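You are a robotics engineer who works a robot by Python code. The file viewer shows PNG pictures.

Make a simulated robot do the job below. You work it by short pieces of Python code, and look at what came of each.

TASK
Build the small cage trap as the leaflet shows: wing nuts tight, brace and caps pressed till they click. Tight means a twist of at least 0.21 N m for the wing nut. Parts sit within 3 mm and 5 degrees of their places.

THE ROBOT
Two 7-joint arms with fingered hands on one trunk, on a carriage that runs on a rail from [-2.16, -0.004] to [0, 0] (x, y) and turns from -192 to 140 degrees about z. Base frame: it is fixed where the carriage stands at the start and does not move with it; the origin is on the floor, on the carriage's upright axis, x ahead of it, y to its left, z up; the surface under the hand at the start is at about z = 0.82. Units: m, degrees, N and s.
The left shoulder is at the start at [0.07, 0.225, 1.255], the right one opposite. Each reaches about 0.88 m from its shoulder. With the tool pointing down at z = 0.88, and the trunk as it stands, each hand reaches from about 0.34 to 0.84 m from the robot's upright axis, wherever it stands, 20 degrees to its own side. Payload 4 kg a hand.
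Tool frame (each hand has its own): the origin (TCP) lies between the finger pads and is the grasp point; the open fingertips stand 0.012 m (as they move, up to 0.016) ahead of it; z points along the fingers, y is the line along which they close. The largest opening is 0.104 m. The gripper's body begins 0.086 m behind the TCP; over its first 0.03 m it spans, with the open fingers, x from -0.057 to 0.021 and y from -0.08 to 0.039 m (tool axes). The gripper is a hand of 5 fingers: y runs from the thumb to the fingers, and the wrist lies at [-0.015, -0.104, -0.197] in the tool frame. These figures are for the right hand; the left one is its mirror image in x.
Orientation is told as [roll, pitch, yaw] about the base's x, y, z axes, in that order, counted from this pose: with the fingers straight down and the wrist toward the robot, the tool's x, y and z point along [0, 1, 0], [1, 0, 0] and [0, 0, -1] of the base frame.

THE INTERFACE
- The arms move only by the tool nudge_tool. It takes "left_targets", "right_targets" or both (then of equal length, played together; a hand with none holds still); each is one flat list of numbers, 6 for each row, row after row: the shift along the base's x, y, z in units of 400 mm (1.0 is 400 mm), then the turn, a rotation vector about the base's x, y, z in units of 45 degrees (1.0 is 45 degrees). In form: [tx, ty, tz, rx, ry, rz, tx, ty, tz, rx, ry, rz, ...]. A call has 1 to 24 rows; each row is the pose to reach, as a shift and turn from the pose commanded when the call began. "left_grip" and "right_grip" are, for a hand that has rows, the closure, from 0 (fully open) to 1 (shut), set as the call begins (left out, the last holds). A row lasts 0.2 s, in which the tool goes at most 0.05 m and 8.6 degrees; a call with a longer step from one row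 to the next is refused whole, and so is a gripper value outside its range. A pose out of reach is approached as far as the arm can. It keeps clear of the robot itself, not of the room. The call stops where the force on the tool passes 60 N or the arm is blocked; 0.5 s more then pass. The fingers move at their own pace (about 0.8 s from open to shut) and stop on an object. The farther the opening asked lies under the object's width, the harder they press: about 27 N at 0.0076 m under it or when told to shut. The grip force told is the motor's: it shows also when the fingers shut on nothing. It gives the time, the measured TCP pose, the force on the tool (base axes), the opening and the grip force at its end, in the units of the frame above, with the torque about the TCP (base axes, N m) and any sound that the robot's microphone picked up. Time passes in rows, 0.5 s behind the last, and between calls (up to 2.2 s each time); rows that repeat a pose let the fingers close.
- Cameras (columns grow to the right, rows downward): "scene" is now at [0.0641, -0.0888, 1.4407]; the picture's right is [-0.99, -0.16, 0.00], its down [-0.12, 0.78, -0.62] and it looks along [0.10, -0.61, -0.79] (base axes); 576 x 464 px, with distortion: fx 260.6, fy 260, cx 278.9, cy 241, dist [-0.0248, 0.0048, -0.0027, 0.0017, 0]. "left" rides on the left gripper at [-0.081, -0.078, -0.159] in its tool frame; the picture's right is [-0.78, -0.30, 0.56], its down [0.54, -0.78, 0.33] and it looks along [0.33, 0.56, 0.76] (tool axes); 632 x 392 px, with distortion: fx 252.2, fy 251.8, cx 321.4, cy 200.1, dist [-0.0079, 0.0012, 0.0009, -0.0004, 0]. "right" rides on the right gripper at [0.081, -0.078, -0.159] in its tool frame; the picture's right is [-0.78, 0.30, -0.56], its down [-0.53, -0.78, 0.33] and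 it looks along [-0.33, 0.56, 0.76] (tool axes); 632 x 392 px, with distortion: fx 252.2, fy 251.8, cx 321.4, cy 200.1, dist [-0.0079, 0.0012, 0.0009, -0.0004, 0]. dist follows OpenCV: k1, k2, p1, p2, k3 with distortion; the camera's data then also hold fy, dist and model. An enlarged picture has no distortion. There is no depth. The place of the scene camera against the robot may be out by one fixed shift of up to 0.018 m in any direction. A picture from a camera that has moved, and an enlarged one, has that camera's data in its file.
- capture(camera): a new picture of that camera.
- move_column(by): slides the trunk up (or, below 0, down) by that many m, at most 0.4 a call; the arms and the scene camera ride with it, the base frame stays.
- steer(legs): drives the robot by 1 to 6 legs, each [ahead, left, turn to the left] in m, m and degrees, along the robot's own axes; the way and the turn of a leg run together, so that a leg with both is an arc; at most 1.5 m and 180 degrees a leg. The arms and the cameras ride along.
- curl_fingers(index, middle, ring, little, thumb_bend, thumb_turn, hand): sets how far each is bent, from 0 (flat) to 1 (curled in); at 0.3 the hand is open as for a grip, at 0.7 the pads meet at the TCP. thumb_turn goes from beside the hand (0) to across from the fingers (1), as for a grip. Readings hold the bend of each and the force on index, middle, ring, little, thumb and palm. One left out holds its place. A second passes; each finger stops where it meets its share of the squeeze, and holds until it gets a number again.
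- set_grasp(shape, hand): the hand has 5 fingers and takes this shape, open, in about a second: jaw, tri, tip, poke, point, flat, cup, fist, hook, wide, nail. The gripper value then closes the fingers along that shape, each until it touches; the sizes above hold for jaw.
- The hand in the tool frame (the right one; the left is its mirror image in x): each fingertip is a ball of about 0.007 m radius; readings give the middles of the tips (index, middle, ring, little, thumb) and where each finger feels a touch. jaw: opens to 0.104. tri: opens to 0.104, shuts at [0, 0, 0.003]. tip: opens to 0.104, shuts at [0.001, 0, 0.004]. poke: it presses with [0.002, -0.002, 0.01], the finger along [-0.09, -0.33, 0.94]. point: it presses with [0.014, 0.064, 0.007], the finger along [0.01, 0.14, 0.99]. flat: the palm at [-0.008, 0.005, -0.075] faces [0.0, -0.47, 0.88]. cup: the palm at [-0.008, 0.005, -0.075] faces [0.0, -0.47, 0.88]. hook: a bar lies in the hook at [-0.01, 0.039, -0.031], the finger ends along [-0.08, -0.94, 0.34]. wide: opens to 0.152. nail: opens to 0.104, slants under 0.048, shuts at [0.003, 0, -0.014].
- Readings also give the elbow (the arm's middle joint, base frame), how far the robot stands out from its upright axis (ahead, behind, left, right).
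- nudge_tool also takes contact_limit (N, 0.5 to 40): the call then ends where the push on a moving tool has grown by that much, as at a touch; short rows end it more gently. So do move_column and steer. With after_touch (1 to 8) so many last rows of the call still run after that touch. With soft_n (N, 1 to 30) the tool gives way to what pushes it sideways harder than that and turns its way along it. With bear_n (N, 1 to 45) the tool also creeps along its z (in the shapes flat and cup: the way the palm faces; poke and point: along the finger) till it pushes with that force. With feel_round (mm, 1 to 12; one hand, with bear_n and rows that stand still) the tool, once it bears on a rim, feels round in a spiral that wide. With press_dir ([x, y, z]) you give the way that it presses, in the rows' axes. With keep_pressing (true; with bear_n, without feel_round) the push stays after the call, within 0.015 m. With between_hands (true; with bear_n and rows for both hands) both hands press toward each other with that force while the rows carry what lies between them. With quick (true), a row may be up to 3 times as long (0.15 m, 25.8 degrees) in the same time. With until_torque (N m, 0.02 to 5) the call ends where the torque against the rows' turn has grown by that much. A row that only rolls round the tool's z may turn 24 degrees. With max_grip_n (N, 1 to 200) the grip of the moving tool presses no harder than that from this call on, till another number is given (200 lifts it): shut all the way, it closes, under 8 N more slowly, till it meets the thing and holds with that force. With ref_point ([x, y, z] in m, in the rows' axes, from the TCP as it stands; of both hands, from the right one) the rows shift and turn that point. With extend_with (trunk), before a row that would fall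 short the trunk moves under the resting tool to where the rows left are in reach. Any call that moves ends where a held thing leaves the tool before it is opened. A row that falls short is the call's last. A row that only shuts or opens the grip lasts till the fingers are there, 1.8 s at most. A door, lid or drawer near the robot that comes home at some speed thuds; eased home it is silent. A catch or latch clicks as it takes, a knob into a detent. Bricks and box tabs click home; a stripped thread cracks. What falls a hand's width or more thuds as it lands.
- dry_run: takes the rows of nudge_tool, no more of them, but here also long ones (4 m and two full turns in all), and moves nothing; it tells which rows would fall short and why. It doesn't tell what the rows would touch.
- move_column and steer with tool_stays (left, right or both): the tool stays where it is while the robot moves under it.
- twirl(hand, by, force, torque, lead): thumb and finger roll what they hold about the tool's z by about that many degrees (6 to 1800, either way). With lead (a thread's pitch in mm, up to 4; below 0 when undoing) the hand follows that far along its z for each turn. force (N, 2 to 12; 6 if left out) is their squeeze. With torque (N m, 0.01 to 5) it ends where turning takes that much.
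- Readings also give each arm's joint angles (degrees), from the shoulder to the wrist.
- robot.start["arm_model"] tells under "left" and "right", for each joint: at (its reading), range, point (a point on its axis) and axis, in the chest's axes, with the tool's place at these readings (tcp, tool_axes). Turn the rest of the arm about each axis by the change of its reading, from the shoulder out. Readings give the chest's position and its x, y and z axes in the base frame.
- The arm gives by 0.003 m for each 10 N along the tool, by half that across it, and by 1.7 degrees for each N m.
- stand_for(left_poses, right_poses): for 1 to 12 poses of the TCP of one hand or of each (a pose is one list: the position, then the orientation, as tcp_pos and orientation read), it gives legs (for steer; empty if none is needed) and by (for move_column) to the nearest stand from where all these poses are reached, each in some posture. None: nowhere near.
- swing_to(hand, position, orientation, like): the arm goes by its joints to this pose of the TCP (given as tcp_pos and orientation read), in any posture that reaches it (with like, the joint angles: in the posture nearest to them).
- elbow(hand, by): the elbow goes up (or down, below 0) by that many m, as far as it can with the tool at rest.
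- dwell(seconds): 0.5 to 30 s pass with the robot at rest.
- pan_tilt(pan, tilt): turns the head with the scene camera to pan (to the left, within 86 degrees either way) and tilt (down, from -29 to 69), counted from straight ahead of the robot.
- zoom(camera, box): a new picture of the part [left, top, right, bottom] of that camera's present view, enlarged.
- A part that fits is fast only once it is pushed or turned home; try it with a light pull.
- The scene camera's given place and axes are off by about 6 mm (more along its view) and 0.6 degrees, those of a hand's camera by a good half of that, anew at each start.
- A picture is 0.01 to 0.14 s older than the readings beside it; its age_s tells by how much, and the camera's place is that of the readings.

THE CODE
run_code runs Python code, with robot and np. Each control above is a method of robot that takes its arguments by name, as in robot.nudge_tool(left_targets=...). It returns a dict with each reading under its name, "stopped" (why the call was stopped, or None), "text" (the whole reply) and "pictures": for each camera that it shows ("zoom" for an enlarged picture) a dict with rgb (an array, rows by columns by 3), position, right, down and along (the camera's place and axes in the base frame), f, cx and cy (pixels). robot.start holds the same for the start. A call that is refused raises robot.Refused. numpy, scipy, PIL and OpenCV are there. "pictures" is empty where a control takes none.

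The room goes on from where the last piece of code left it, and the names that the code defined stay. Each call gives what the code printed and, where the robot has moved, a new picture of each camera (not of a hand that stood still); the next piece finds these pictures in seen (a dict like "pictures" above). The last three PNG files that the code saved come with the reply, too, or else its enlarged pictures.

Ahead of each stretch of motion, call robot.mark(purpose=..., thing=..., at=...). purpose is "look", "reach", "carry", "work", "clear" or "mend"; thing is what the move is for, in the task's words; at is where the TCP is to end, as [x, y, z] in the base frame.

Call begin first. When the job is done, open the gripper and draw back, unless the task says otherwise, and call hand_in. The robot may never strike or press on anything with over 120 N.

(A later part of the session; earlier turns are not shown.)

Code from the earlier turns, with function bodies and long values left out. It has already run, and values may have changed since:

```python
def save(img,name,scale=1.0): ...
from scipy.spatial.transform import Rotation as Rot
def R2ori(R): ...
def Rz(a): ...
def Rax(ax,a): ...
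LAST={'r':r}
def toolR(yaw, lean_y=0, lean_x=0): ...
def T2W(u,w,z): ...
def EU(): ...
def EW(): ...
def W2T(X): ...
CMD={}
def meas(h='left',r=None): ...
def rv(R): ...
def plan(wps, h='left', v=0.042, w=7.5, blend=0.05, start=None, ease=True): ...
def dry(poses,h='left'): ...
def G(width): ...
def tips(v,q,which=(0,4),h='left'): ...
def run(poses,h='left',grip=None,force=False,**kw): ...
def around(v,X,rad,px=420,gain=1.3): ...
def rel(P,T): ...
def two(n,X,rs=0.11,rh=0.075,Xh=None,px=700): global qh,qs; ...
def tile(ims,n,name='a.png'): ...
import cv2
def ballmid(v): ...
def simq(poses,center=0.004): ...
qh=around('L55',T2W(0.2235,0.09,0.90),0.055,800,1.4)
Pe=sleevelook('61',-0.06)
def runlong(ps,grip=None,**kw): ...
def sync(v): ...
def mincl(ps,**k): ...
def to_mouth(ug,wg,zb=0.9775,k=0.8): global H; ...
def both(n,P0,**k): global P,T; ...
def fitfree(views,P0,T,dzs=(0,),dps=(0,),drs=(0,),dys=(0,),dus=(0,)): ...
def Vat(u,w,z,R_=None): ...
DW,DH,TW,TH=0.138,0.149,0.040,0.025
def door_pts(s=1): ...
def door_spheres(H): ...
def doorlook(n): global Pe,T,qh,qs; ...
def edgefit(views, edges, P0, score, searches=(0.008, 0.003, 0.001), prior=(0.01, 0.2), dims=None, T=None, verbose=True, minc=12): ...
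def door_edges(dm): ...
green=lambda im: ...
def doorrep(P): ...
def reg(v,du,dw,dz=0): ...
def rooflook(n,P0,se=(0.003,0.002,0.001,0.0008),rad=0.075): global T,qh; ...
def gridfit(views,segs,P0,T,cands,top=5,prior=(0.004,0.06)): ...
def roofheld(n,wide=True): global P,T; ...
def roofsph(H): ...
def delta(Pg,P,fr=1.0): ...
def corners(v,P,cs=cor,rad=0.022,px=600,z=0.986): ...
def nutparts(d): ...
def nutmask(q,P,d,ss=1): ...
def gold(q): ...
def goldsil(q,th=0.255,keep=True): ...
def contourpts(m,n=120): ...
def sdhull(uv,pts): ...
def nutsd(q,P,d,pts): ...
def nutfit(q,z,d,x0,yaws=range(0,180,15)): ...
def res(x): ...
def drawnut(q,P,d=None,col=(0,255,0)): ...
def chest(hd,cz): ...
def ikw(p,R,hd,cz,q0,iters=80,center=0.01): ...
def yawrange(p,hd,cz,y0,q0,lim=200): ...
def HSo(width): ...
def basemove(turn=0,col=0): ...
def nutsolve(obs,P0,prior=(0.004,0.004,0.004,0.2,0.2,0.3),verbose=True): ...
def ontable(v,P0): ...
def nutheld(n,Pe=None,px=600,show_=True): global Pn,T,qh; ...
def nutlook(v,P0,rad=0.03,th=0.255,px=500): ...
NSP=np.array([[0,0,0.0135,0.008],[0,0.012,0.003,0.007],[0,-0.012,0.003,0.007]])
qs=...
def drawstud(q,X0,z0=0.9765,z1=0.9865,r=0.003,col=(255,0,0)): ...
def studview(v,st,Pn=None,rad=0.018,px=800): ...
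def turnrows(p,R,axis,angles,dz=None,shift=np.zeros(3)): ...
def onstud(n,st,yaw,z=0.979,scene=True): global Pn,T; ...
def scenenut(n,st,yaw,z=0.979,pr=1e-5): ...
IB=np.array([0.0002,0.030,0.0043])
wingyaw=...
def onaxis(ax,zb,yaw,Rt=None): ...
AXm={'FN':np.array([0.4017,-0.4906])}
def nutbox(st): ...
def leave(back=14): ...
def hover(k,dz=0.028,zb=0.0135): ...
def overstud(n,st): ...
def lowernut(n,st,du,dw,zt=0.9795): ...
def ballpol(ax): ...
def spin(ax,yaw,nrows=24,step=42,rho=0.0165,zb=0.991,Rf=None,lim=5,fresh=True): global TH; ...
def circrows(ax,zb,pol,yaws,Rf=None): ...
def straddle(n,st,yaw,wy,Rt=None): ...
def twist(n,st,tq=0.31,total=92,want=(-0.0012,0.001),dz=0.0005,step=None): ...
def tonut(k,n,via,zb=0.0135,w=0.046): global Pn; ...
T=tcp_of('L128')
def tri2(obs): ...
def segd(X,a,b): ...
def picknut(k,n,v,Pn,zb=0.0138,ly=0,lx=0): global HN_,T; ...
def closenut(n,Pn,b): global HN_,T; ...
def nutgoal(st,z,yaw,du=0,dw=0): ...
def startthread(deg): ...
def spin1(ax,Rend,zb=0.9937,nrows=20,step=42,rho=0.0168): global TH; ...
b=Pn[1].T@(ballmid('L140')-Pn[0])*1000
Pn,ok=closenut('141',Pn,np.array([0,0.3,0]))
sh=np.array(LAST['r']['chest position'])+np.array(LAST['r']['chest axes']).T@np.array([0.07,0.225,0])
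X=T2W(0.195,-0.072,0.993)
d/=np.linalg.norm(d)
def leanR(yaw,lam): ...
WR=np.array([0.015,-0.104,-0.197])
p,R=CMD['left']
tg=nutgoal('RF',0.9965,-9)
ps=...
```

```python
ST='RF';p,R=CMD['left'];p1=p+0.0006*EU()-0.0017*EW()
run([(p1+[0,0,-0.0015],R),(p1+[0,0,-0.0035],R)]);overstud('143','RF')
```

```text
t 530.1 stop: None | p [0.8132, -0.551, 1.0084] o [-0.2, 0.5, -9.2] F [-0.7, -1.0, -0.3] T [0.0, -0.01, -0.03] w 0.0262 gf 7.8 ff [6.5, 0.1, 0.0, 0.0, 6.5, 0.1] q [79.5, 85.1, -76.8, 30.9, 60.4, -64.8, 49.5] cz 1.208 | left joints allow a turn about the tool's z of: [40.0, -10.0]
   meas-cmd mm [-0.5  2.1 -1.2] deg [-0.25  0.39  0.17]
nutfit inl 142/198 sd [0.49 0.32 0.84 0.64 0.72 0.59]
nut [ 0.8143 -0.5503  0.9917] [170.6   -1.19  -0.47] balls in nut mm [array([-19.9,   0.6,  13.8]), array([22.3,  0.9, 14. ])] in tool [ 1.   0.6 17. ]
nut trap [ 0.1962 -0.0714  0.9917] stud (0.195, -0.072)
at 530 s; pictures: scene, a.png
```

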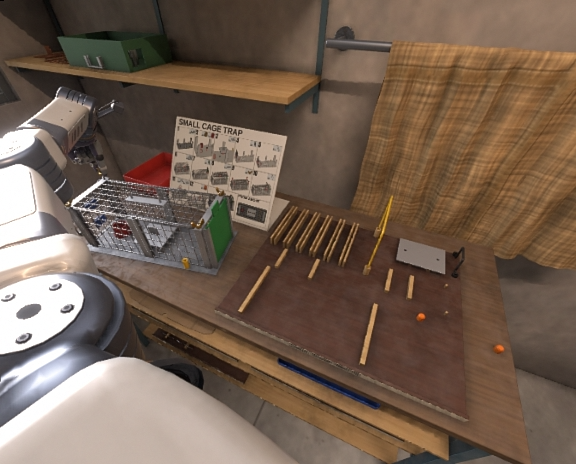

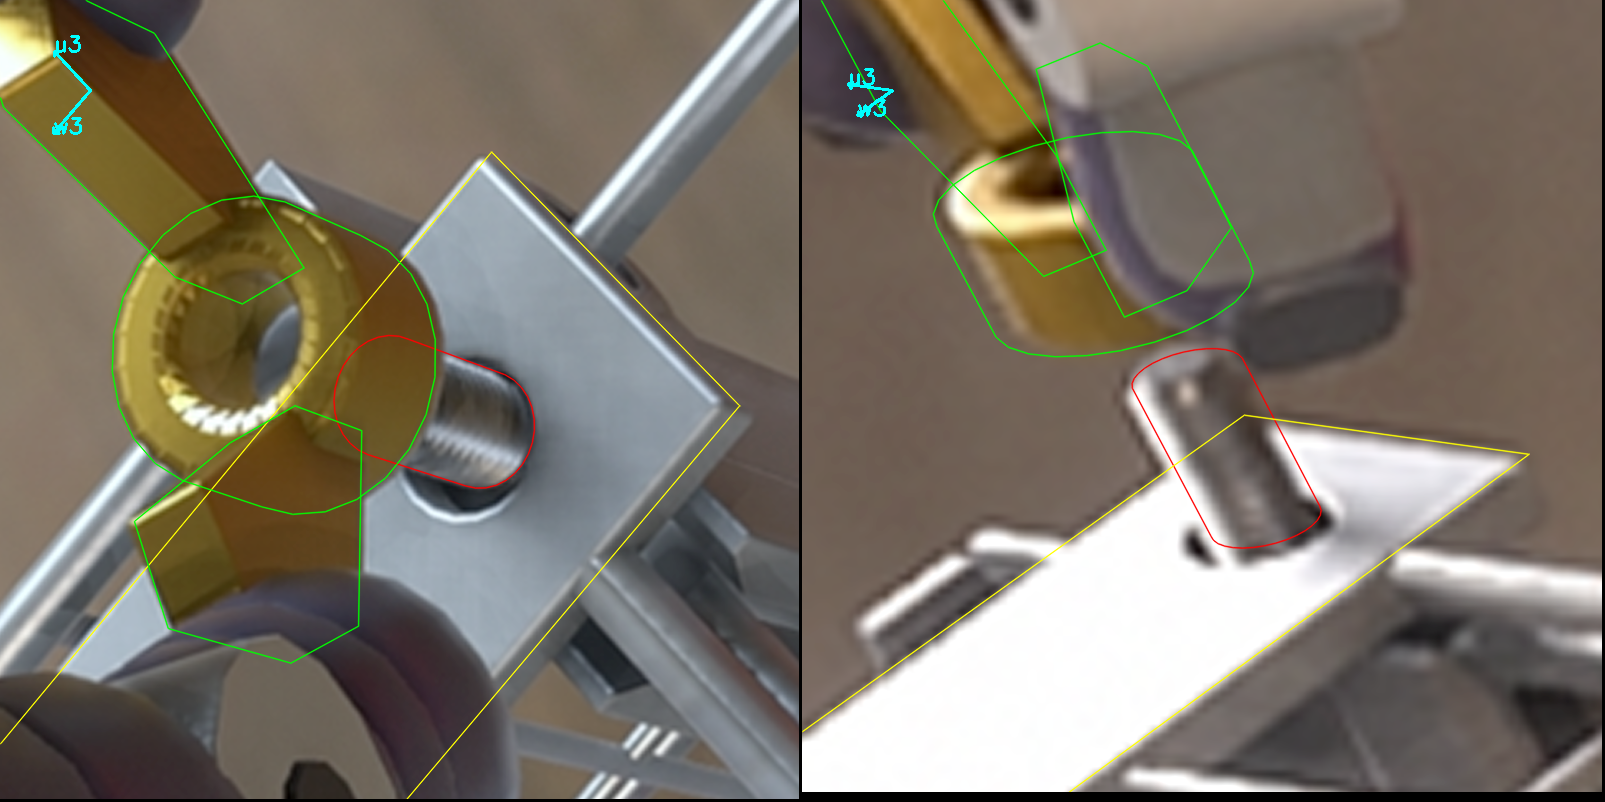

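```python
p,R=CMD['left'];p1=p-0.0006*EU()-0.0001*EW()
r=run([(p1+[0,0,-dz],R) for dz in(0.0015,0.003,0.005,0.007,0.009,0.011,0.0128)],contact_limit=3)
CMD['left']=meas();nutheld('144',show_=False);print(W2T(Pn[0]))
q1=studview('L144','RF',Pn,0.02,800);save(q1['rgb'],'a.png')
```

```text
t 531.9 stop: None | p [0.8126, -0.5506, 0.9984] o [-0.2, 0.3, -9.1] F [0.3, 0.6, 1.3] T [0.02, -0.03, 0.04] w 0.0262 gf 8.2 ff [7.0, 0.0, 0.0, 0.0, 6.5, 0.1] q [77.0, 84.8, -77.5, 30.4, 62.6, -63.0, 50.3] cz 1.2081 | left joints allow a turn about the tool's z of: [40.0, -10.0]
   meas-cmd mm [-0.6  2.8  1.6] deg [-0.28  0.2   0.27]
nutfit inl 97/200 sd [0.57 0.4  1.02 0.71 0.84 0.72]
nut [ 0.8153 -0.5509  0.9816] [170.71   0.14   0.37] balls in nut mm [array([-19.8,   1.7,  13.7]), array([21.6,  1.3, 13.8])] in tool [ 1.8  1.  17.3]
[ 0.197  -0.0723  0.9816]
at 532 s; pictures: scene, left, a.png
```

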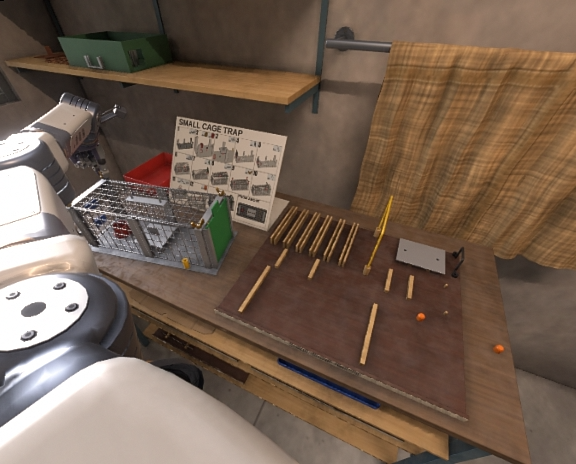

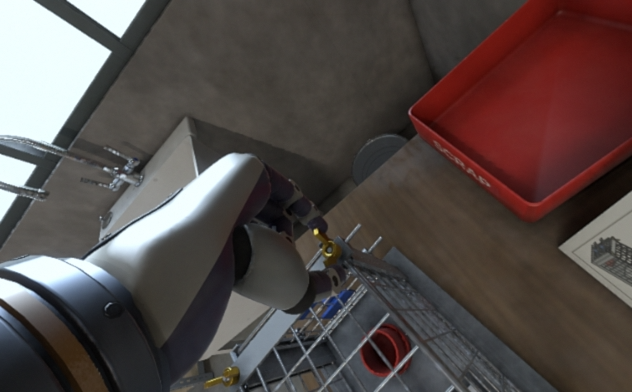

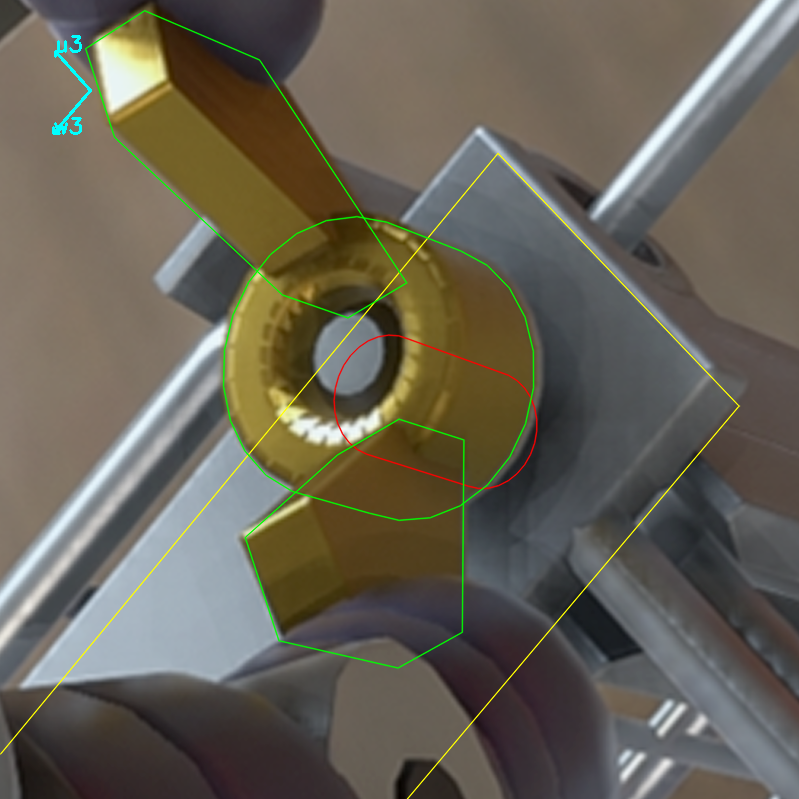

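```python
r,ax=startthread(36);AXm['RF']=(ax[:2]+T2W(0.195,-0.072,0)[:2])/2;print(AXm)
ps=spin1(AXm[ST],toolR(-35));print(dry(ps)[:100])
if mincl(ps,hs=HSo(0.046),skip=('stud'+ST,),top=5)>3:
    r=run(ps,grip=G(0.046),contact_limit=6);print('ball',ballpol(AXm[ST]),TH%360)
    onstud('145',ST,wingyaw())
```

```text
t 533.6 stop: None | p [0.8123, -0.5507, 0.9982] o [0.0, 0.2, -45.6] F [1.5, -0.4, 1.2] T [-0.02, -0.03, 0.01] w 0.0258 gf 7.8 ff [7.9, 0.0, 0.0, 0.1, 6.0, 0.0] q [72.3, 90.7, -77.8, 30.5, 94.0, -50.5, 1.4] cz 1.208 | left joints allow a turn about the tool's z of: [10.0, -50.0]
{'FN': array([ 0.4017, -0.4906]), 'FF': array([ 0.4317, -0.6313]), 'RN': array([ 0.7841, -0.4092]), 'RF': array([ 0.8135, -0.55  ])}
every row is in reach
left fingertips at the last pose, as now bent (base frame): [[0.795, -0.53, 0.
clear mm: [(10.7, 'roofp', 'itip', 4), (13.7, 'postRF', 'itip', 21), (15.7, 'rearpanel', 'itip', 8), (15.7, 'side0', 'itip', 4), (55.1, 'nutRN', 'tip_', 7)] | rows 24 ik err 0.0000 q_end [ 64. 104. -79.  58.  82. -49.  35.]
t 545.4 stop: None | p [0.7763, -0.5182, 0.9986] o [-0.2, 0.0, -35.1] F [-1.0, -0.6, -0.9] T [-0.01, -0.02, -0.08] w 0.0425 gf 0.0 ff [1.8, 0.1, 0.1, 0.1, 0.0, 0.0] q [65.0, 104.1, -79.6, 59.0, 81.8, -49.0, 35.6] cz 1.2081 | left joints allow a turn about the tool's z of: [50.0, -70.0]
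   meas-cmd mm [-2.  -0.8  0.6] deg [-0.16  0.11 -0.1 ]
ball (np.float64(0.019380369015711274), np.float64(130.4750871606103), np.float64(0.9942993280667884)) 121.39999999999998
nutfit inl 99/202 sd [0.84 0.18 1.04 0.5  0.55 1.05]
nut [ 0.1962 -0.0715  0.9797] [105.9   -0.09  -0.12] balls in nut mm [array([19.7, 10.8, 14.6]), array([65.3, 48. , 15.4])] in tool [-3.9 49.5 19. ]
at 545 s; pictures: scene, left, a.png
```

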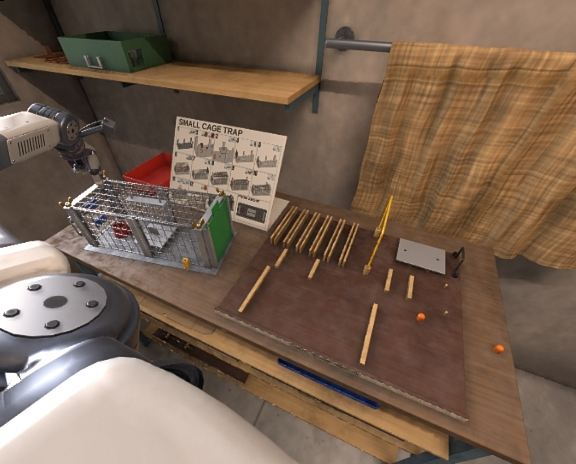

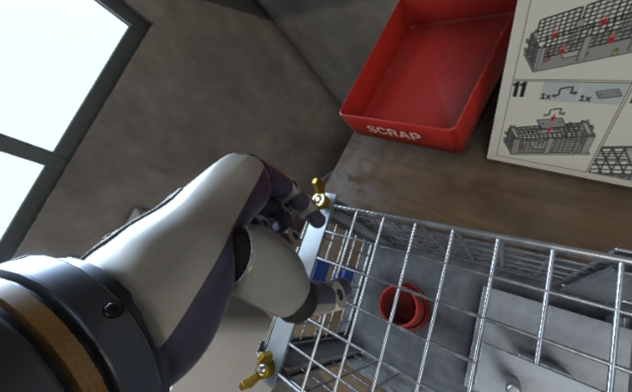

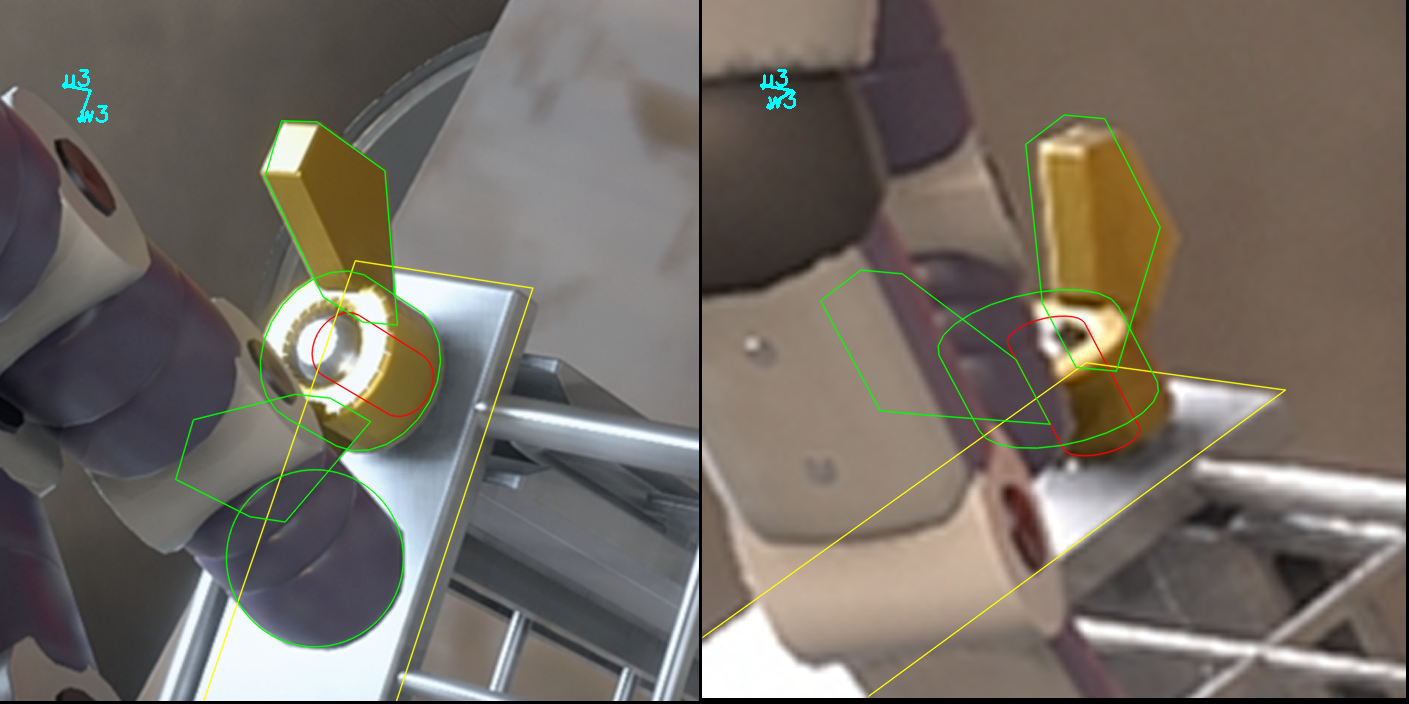

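```python
r=spin(AXm[ST]+np.array([0.0012,-0.0003]),-35,nrows=24,step=35,zb=0.9917,rho=0.0156,lim=6,fresh=False)
onstud('146',ST,wingyaw(),z=0.977)
```

```text
t 554.0 stop: stopped in row 22 (left hand): the force on the tool changed by as much as was asked; the commanded pose now lies on the row's line, as far along as the tool got | p [0.7743, -0.524, 0.9939] o [-0.5, 0.1, -35.6] F [-3.3, -1.5, -0.3] T [0.05, 0.05, -0.06] w 0.044 gf 0.0 ff [3.3, 0.1, 0.1, 0.0, 0.0, 0.0] q [68.1, 103.1, -81.4, 57.9, 81.4, -49.3, 34.5] cz 1.2098 | left joints allow a turn about the tool's z of: [50.0, -70.0] / stopped in row 22 (left hand): the force on the tool changed by as much as was asked; the commanded pose now lies on the row's line, as far along as the tool got
ball (np.float64(0.01832049801025245), np.float64(150.52660609303933), np.float64(0.9895460651244292)) 15.400000000000091
nutfit inl 93/174 sd [1.01 0.19 1.23 0.51 0.56 1.02]
nut [ 0.1955 -0.0716  0.9773] [114.49  -0.15  -0.21] balls in nut mm [array([16.2, 10.5, 13.4]), array([67.1, 39.9, 14.2])] in tool [ 1.2 46.7 17.6]
at 554 s; pictures: scene, left, a.png
```

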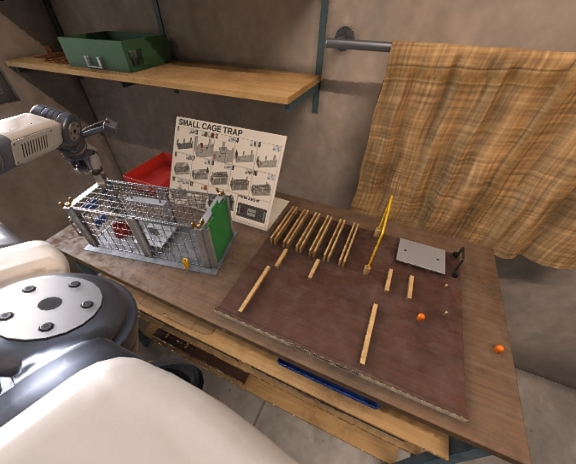

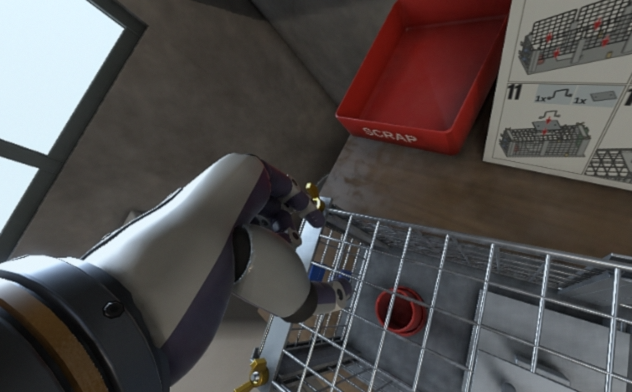

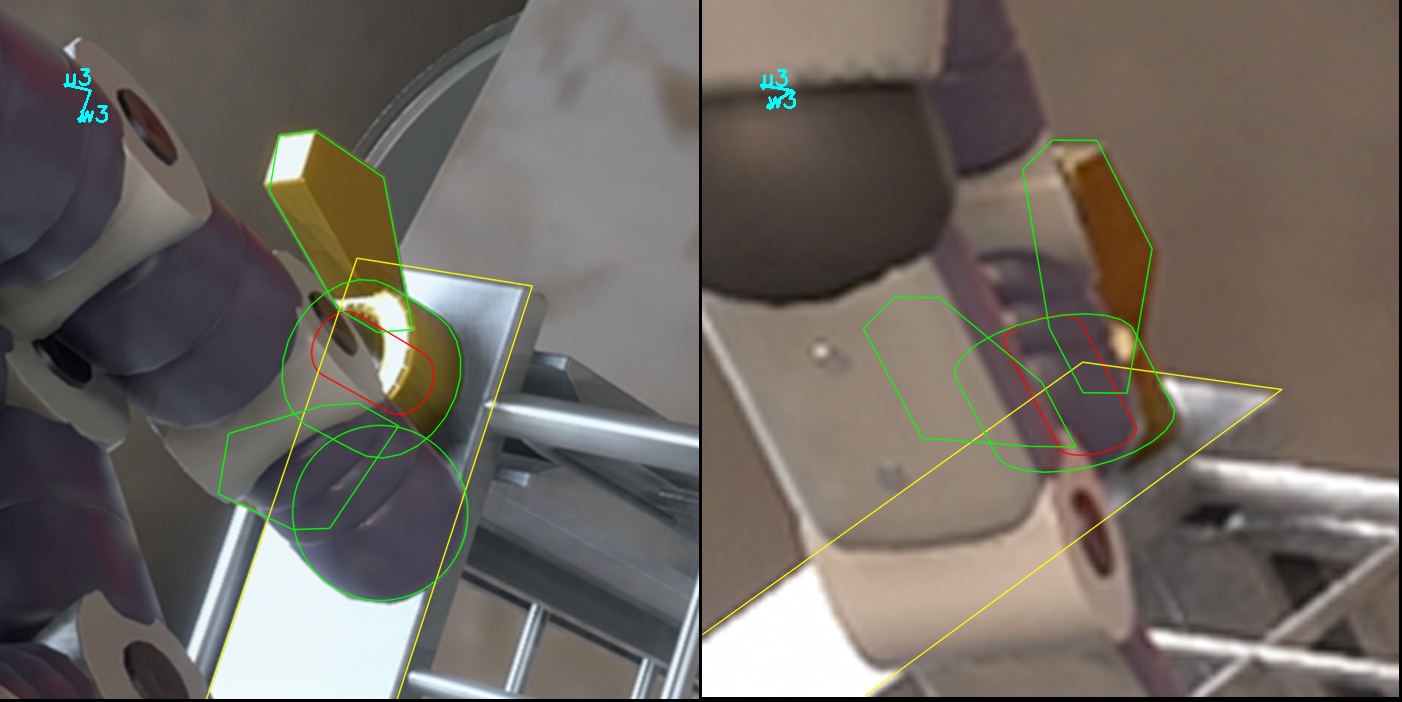

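```python
for ly,lx in((14,-5),(16,-7),(18,-8)):print(ly,lx,[round(float(np.linalg.norm(X+toolR(y,ly,lx)@WR-sh)),3) for y in(-14,-50,-80,-90,-98)])
straddle('147','RF',-14,114.5,Rt=toolR(-14,17,-7))
print(rel(Pn,T)[0])
```

```text
14 -5 [0.648, 0.622, 0.644, 0.659, 0.673]
16 -7 [0.645, 0.615, 0.636, 0.652, 0.666]
18 -8 [0.645, 0.611, 0.63, 0.646, 0.66]
7 every row is in reach
left fingertips at the last pose, as now bent (base frame): [[0.841, -0.557, 0.993], [0.805, -0.553, 1.04], [0.803, -0.539, 1.052], [0.804, -0.531, 1.062], [0.786, -0.541, 0.987]] [ 67.  80. -66.  31.  44. -67.  46.   0.]
clear mm: [(2.0, 'roofp', 'ttip', 6), (10.1, 'postRF', 'ttip', 6), (11.9, 'side0', 'ttip', 6), (19.2, 'rearpanel', 'itip', 6)] | rows 7 ik err 0.0000 q_end [ 67.  80. -66.  31.  44. -67.  46.]
[0.0012 0.0467 0.0176]
at 554 s; pictures: scene
```

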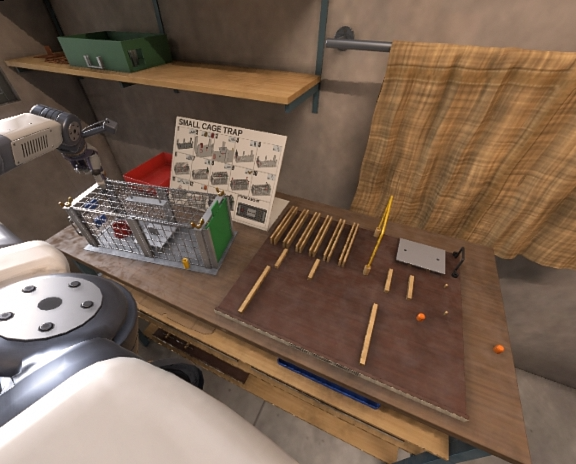

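```python
def straddle(n,st,yaw,wy,Rt=None,zb=0.9895):
    CMD['left']=meas();p,R=CMD['left'];tg=onaxis(AXm[st],zb,yaw,Rt)
    b=p+R@IB-np.r_[AXm[st],0];b[2]=0;back=np.cross([0,0,1],b/np.linalg.norm(b))*0.003
    Rm=Rot.from_rotvec(rv(tg[1]@R.T)*0.1).as_matrix()@R;Re=Rot.from_rotvec(rv(tg[1]@R.T)*0.9).as_matrix()@R
    ps=plan([(p+back+[0,0,0.017],Rm,0.012),(tg[0]+[0,0,0.018],Re,0.02),(tg[0],tg[1],0.009)],w=6,blend=0.008)
    print(len(ps),dry(ps),simq(ps)[-1])
    if mincl(ps,hs=HSo(0.046),skip=('stud'+st,))>3:
        robot.mark(purpose='reach',thing='wing nut',at=list(map(float,tg[0])))
        run(ps);onstud(n,st,wy,z=0.9767)
straddle('147','RF',-14,114.5,Rt=toolR(-14,17,-6),zb=0.9915)
```

```text
8 every row is in reach
left fingertips at the last pose, as now bent (base frame): [[0.841, -0.557, 0.994], [0.806, -0.553, 1.042], [0.804, -0.54, 1.054], [0.805, -0.531, 1.064], [0.786, -0.541, 0.989]] [ 69.  79. -65.  28.  43. -67.  44.   0.]
clear mm: [(4.5, 'roofp', 'ttip', 7), (12.0, 'postRF', 'ttip', 7), (13.8, 'side0', 'ttip', 7), (20.4, 'rearpanel', 'itip', 7)] | rows 8 ik err 0.0000 q_end [ 69.  79. -65.  28.  43. -67.  44.]
t 556.1 stop: None | p [0.8131, -0.5509, 0.9962] o [17.1, -5.8, -15.4] F [0.3, -0.2, 0.0] T [-0.02, 0.02, 0.02] w 0.0477 gf 0.1 ff [0.1, 0.1, 0.1, 0.0, 0.1, 0.0] q [70.3, 78.3, -66.2, 27.3, 42.6, -67.2, 44.0] cz 1.2098 | left joints allow a turn about the tool's z of: [40.0, -10.0]
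   meas-cmd mm [0.2 0.3 1.5] deg [-0.01 -0.06  0.36]
nutfit inl 199/287 sd [0.41 0.37 0.46 0.46 0.46 0.74]
nut [ 0.196  -0.0708  0.9775] [114.24   0.    -0.08] balls in nut mm [array([-20.5, -23.4,  18. ]), array([18.5, 23. , 12.5])] in tool [-4.2 -3.3 18.3]
at 556 s; pictures: scene, left, a.png
```

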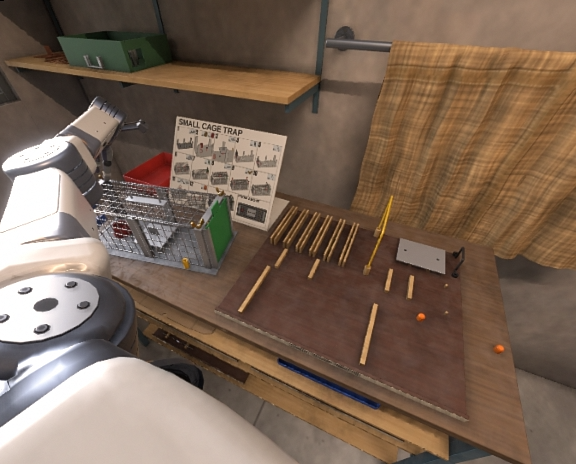

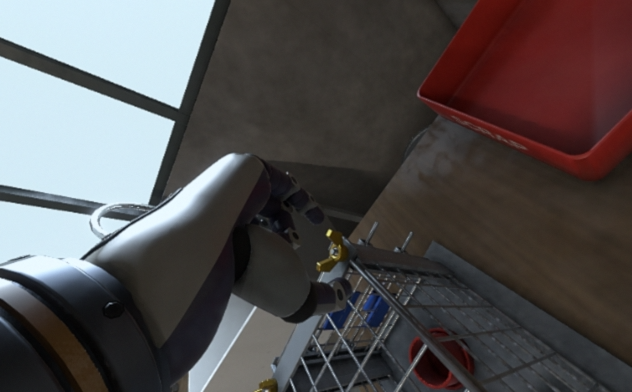

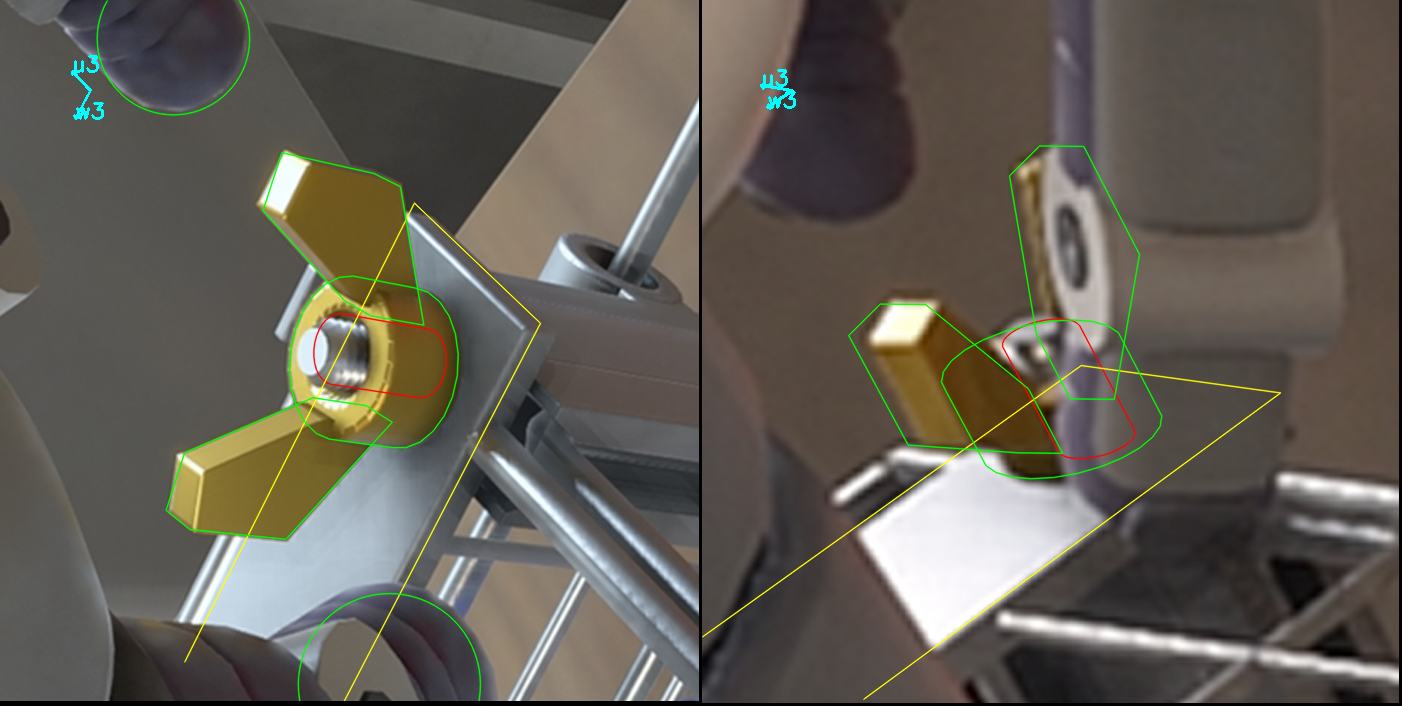

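```python
CMD['left']=meas();p,R=CMD['left'];bm_=ballmid('L147');Ry=toolR(-15)
want=Ry@np.array([-0.0008,0.0006,0]);sh_=np.r_[(Pn[0]-bm_)[:2],0]-want
ax=p+(bm_-T[0])+want+Ry@np.array([-0.0008,0,0])
ang=[0,-3,-9]+list(np.linspace(-14,-79,21))
ps=turnrows(p,R,ax,ang,dz=[-0.0008,-0.0018]+[-0.0025]*22,shift=sh_);print(dry(ps)[:300])
robot.mark(purpose='work',thing='wing nut',at=list(map(float,ps[-1][0])))
r=run(ps,grip=G(0.015),max_grip_n=25,until_torque=0.31);print(r['left_fingertips'][::4],r.get('left_touch'))
onstud('148','RF',76,z=0.9767)
```

```text
every row is in reach
left fingertips at the last pose, as now bent (base frame): [[0.813, -0.58, 0.992], [0.81, -0.541, 1.04], [0.823, -0.537, 1.052], [0.832, -0.536, 1.061], [0.818, -0.519, 0.987]]
t 563.0 stop: None | p [0.8133, -0.5505, 0.9934] o [17.0, -6.0, -94.6] F [1.2, -0.6, 0.4] T [-0.02, 0.11, 0.06] w 0.015 gf 1.6 ff [1.2, 0.0, 0.1, 0.0, 1.5, 0.1] q [73.6, 91.4, -91.5, 23.3, 141.6, -49.9, -76.3] cz 1.2085 | left joints allow a turn about the tool's z of: [0.0, -20.0]
   meas-cmd mm [ 0.5 -0.5 -0.3] deg [-0.19  0.11 -0.21]
[[0.0003, 0.014, 0.0039], [-0.0017, -0.0143, 0.0034]] [[-0.0028, 0.0168, -0.0029], None, None, None, [0.001, -0.0129, 0.004]]
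nutfit inl 100/198 sd [0.76 0.72 0.87 0.56 0.55 1.4 ]
nut [ 0.1963 -0.0712  0.9778] [66.21 -0.08 -0.1 ] balls in nut mm [array([-12.9,  -6.3,  12.5]), array([12.9,  4.9,  9.4])] in tool [-4.5 -1.5 13.9]
at 563 s; pictures: scene, left, a.png
```

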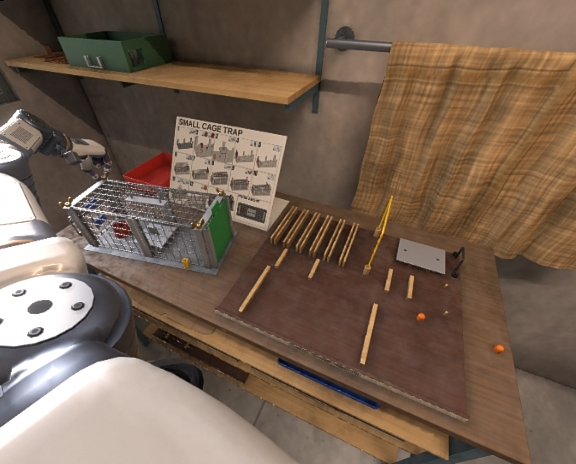

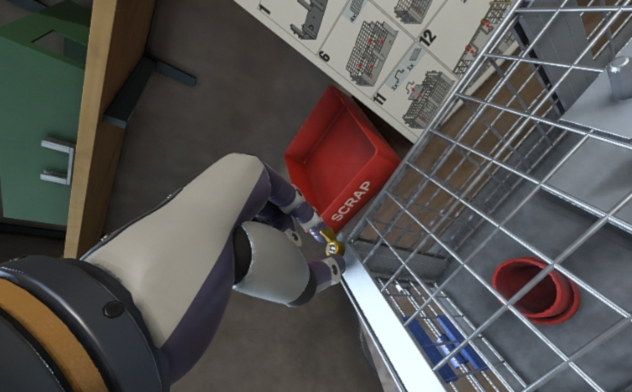

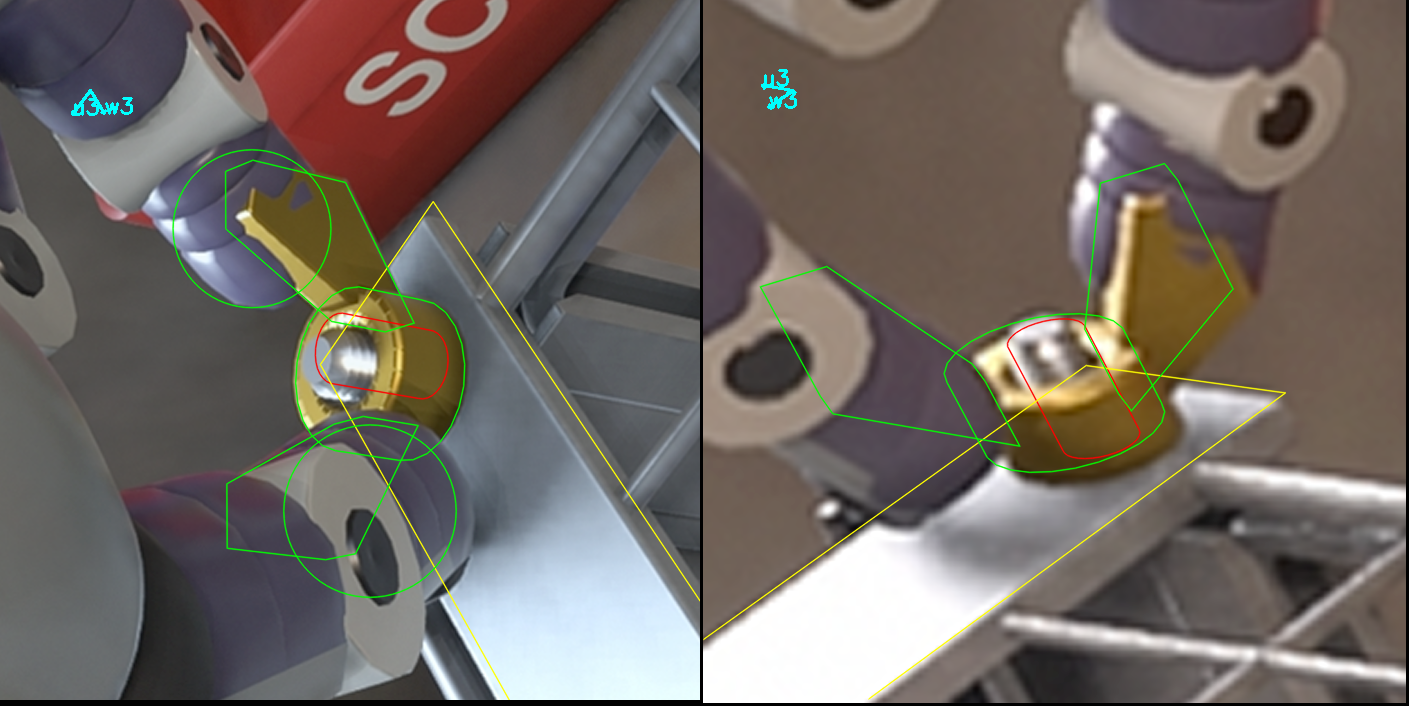

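```python
print(r['text'])
save(around('L148',T2W(0.195,-0.072,0.988),0.028,1000,1.4)['rgb'],'a.png');save(around('S148',T2W(0.195,-0.072,0.988),0.028,1000,1.2)['rgb'],'b.png')
```

```text
time_s: 563.0
left_tcp_pos: [0.8133, -0.5505, 0.9934]
left_orientation: [17.0, -6.0, -94.6]
left_contact_force: [1.2, -0.6, 0.4]
left_torque: [-0.02, 0.11, 0.06]
left_gripper_width: 0.015
left_gripper_force: 1.6
left_shape: tip
left_bend: [0.64, 0.94, 0.96, 0.97, 0.64, 1.0]
left_finger forces: [1.2, 0.0, 0.1, 0.0, 1.5, 0.1]
left_fingertips: [[0.0003, 0.014, 0.0039], [0.0093, -0.0043, -0.0489], [0.0252, -0.0067, -0.057], [0.0366, -0.008, -0.0623], [-0.0017, -0.0143, 0.0034]]
left_touch: [[-0.0028, 0.0168, -0.0029], -, -, -, [0.001, -0.0129, 0.004]]
left_joint angles: [73.6, 91.4, -91.5, 23.3, 141.6, -49.9, -76.3]
left_elbow: [0.5153, -0.2393, 1.2078]
right_tcp_pos: [-0.7377, -0.0137, 1.0245]
right_orientation: [0.0, -0.1, -107.0]
right_contact_force: [0.0, -0.2, 0.1]
right_torque: [0.01, 0.01, 0.0]
right_gripper_width: 0.1037
right_gripper_force: 0.1
right_shape: jaw
right_bend: [0.3, 0.3, 0.3, 0.3, 0.3, 0.97]
right_finger forces: [0.1, 0.0, 0.0, 0.0, 0.1, 0.0]
right_fingertips: [[0.0062, 0.0574, 0.0027], [-0.0113, 0.0592, 0.0049], [-0.0281, 0.0589, -0.0002], [-0.043, 0.0571, -0.0197], [-0.0004, -0.0592, 0.0012]]
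right_joint angles: [31.2, 130.9, -81.1, 89.8, -1.6, 40.8, 97.0]
right_elbow: [-0.4624, 0.176, 1.3873]
left joints allow a turn about the tool's z of: [0.0, -20.0]
trunk travel left (down, up): [-0.704, 0.236]
robot x, y, heading: [0.0013, 0.0026, -107.0]
stands out: [0.819, 0.228, 0.982, 2.313]
chest position: [-0.0011, 0.0011, 1.2085]
chest axes: [[-0.2917, -0.9565, 0.0], [0.9565, -0.2917, 0.0], [0.0, 0.0, 1.0]]
head pan, tilt: [41.9, 44.0]
at 563 s; pictures: a.png, b.png
```

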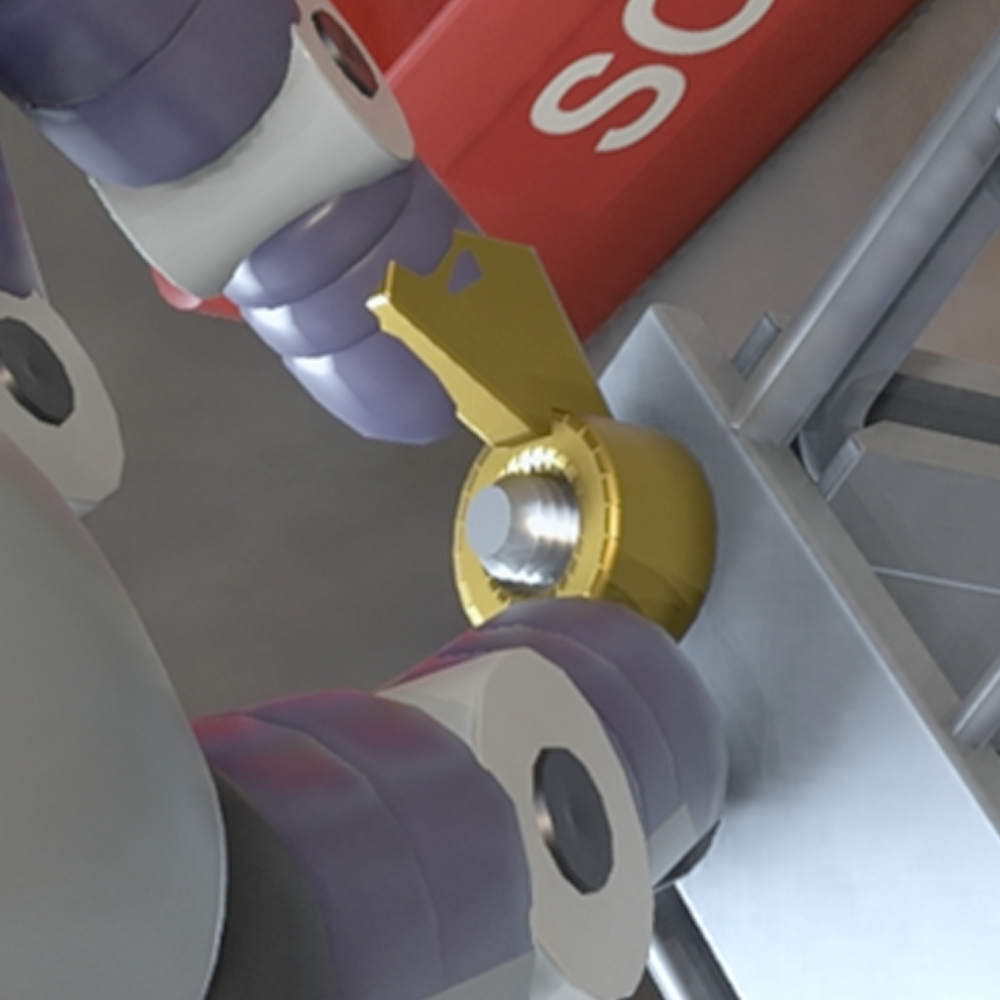

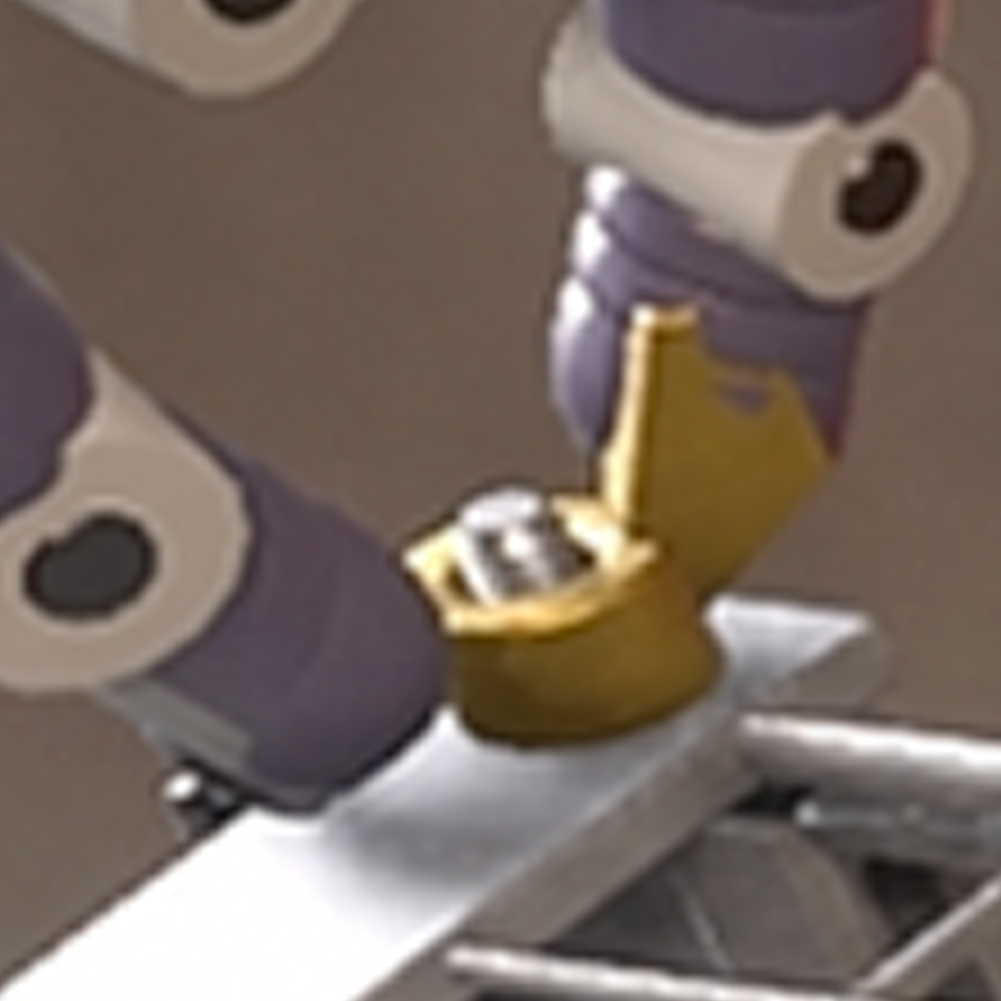

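```python
ims=[]
for y in(62,68,74,80):
    q=around('L148',T2W(0.195,-0.072,0.988),0.024,600,1.4);drawnut(q,(Pn[0],Rz(y)));cv2.putText(q['rgb'],str(y),(10,30),0,1,(0,255,0),2);ims.append(q['rgb'])
for y in(62,68,74,80):
    q=around('S148',T2W(0.195,-0.072,0.988),0.024,600,1.2);drawnut(q,(T2W(0.1948,-0.0722,0.9764),Rz(y)));cv2.putText(q['rgb'],str(y),(10,30),0,1,(0,255,0),2);ims.append(q['rgb'])
tile(ims[:4],2,'a.png');tile(ims[4:],2,'b.png')
```

```text
at 563 s; pictures: a.png, b.png
```

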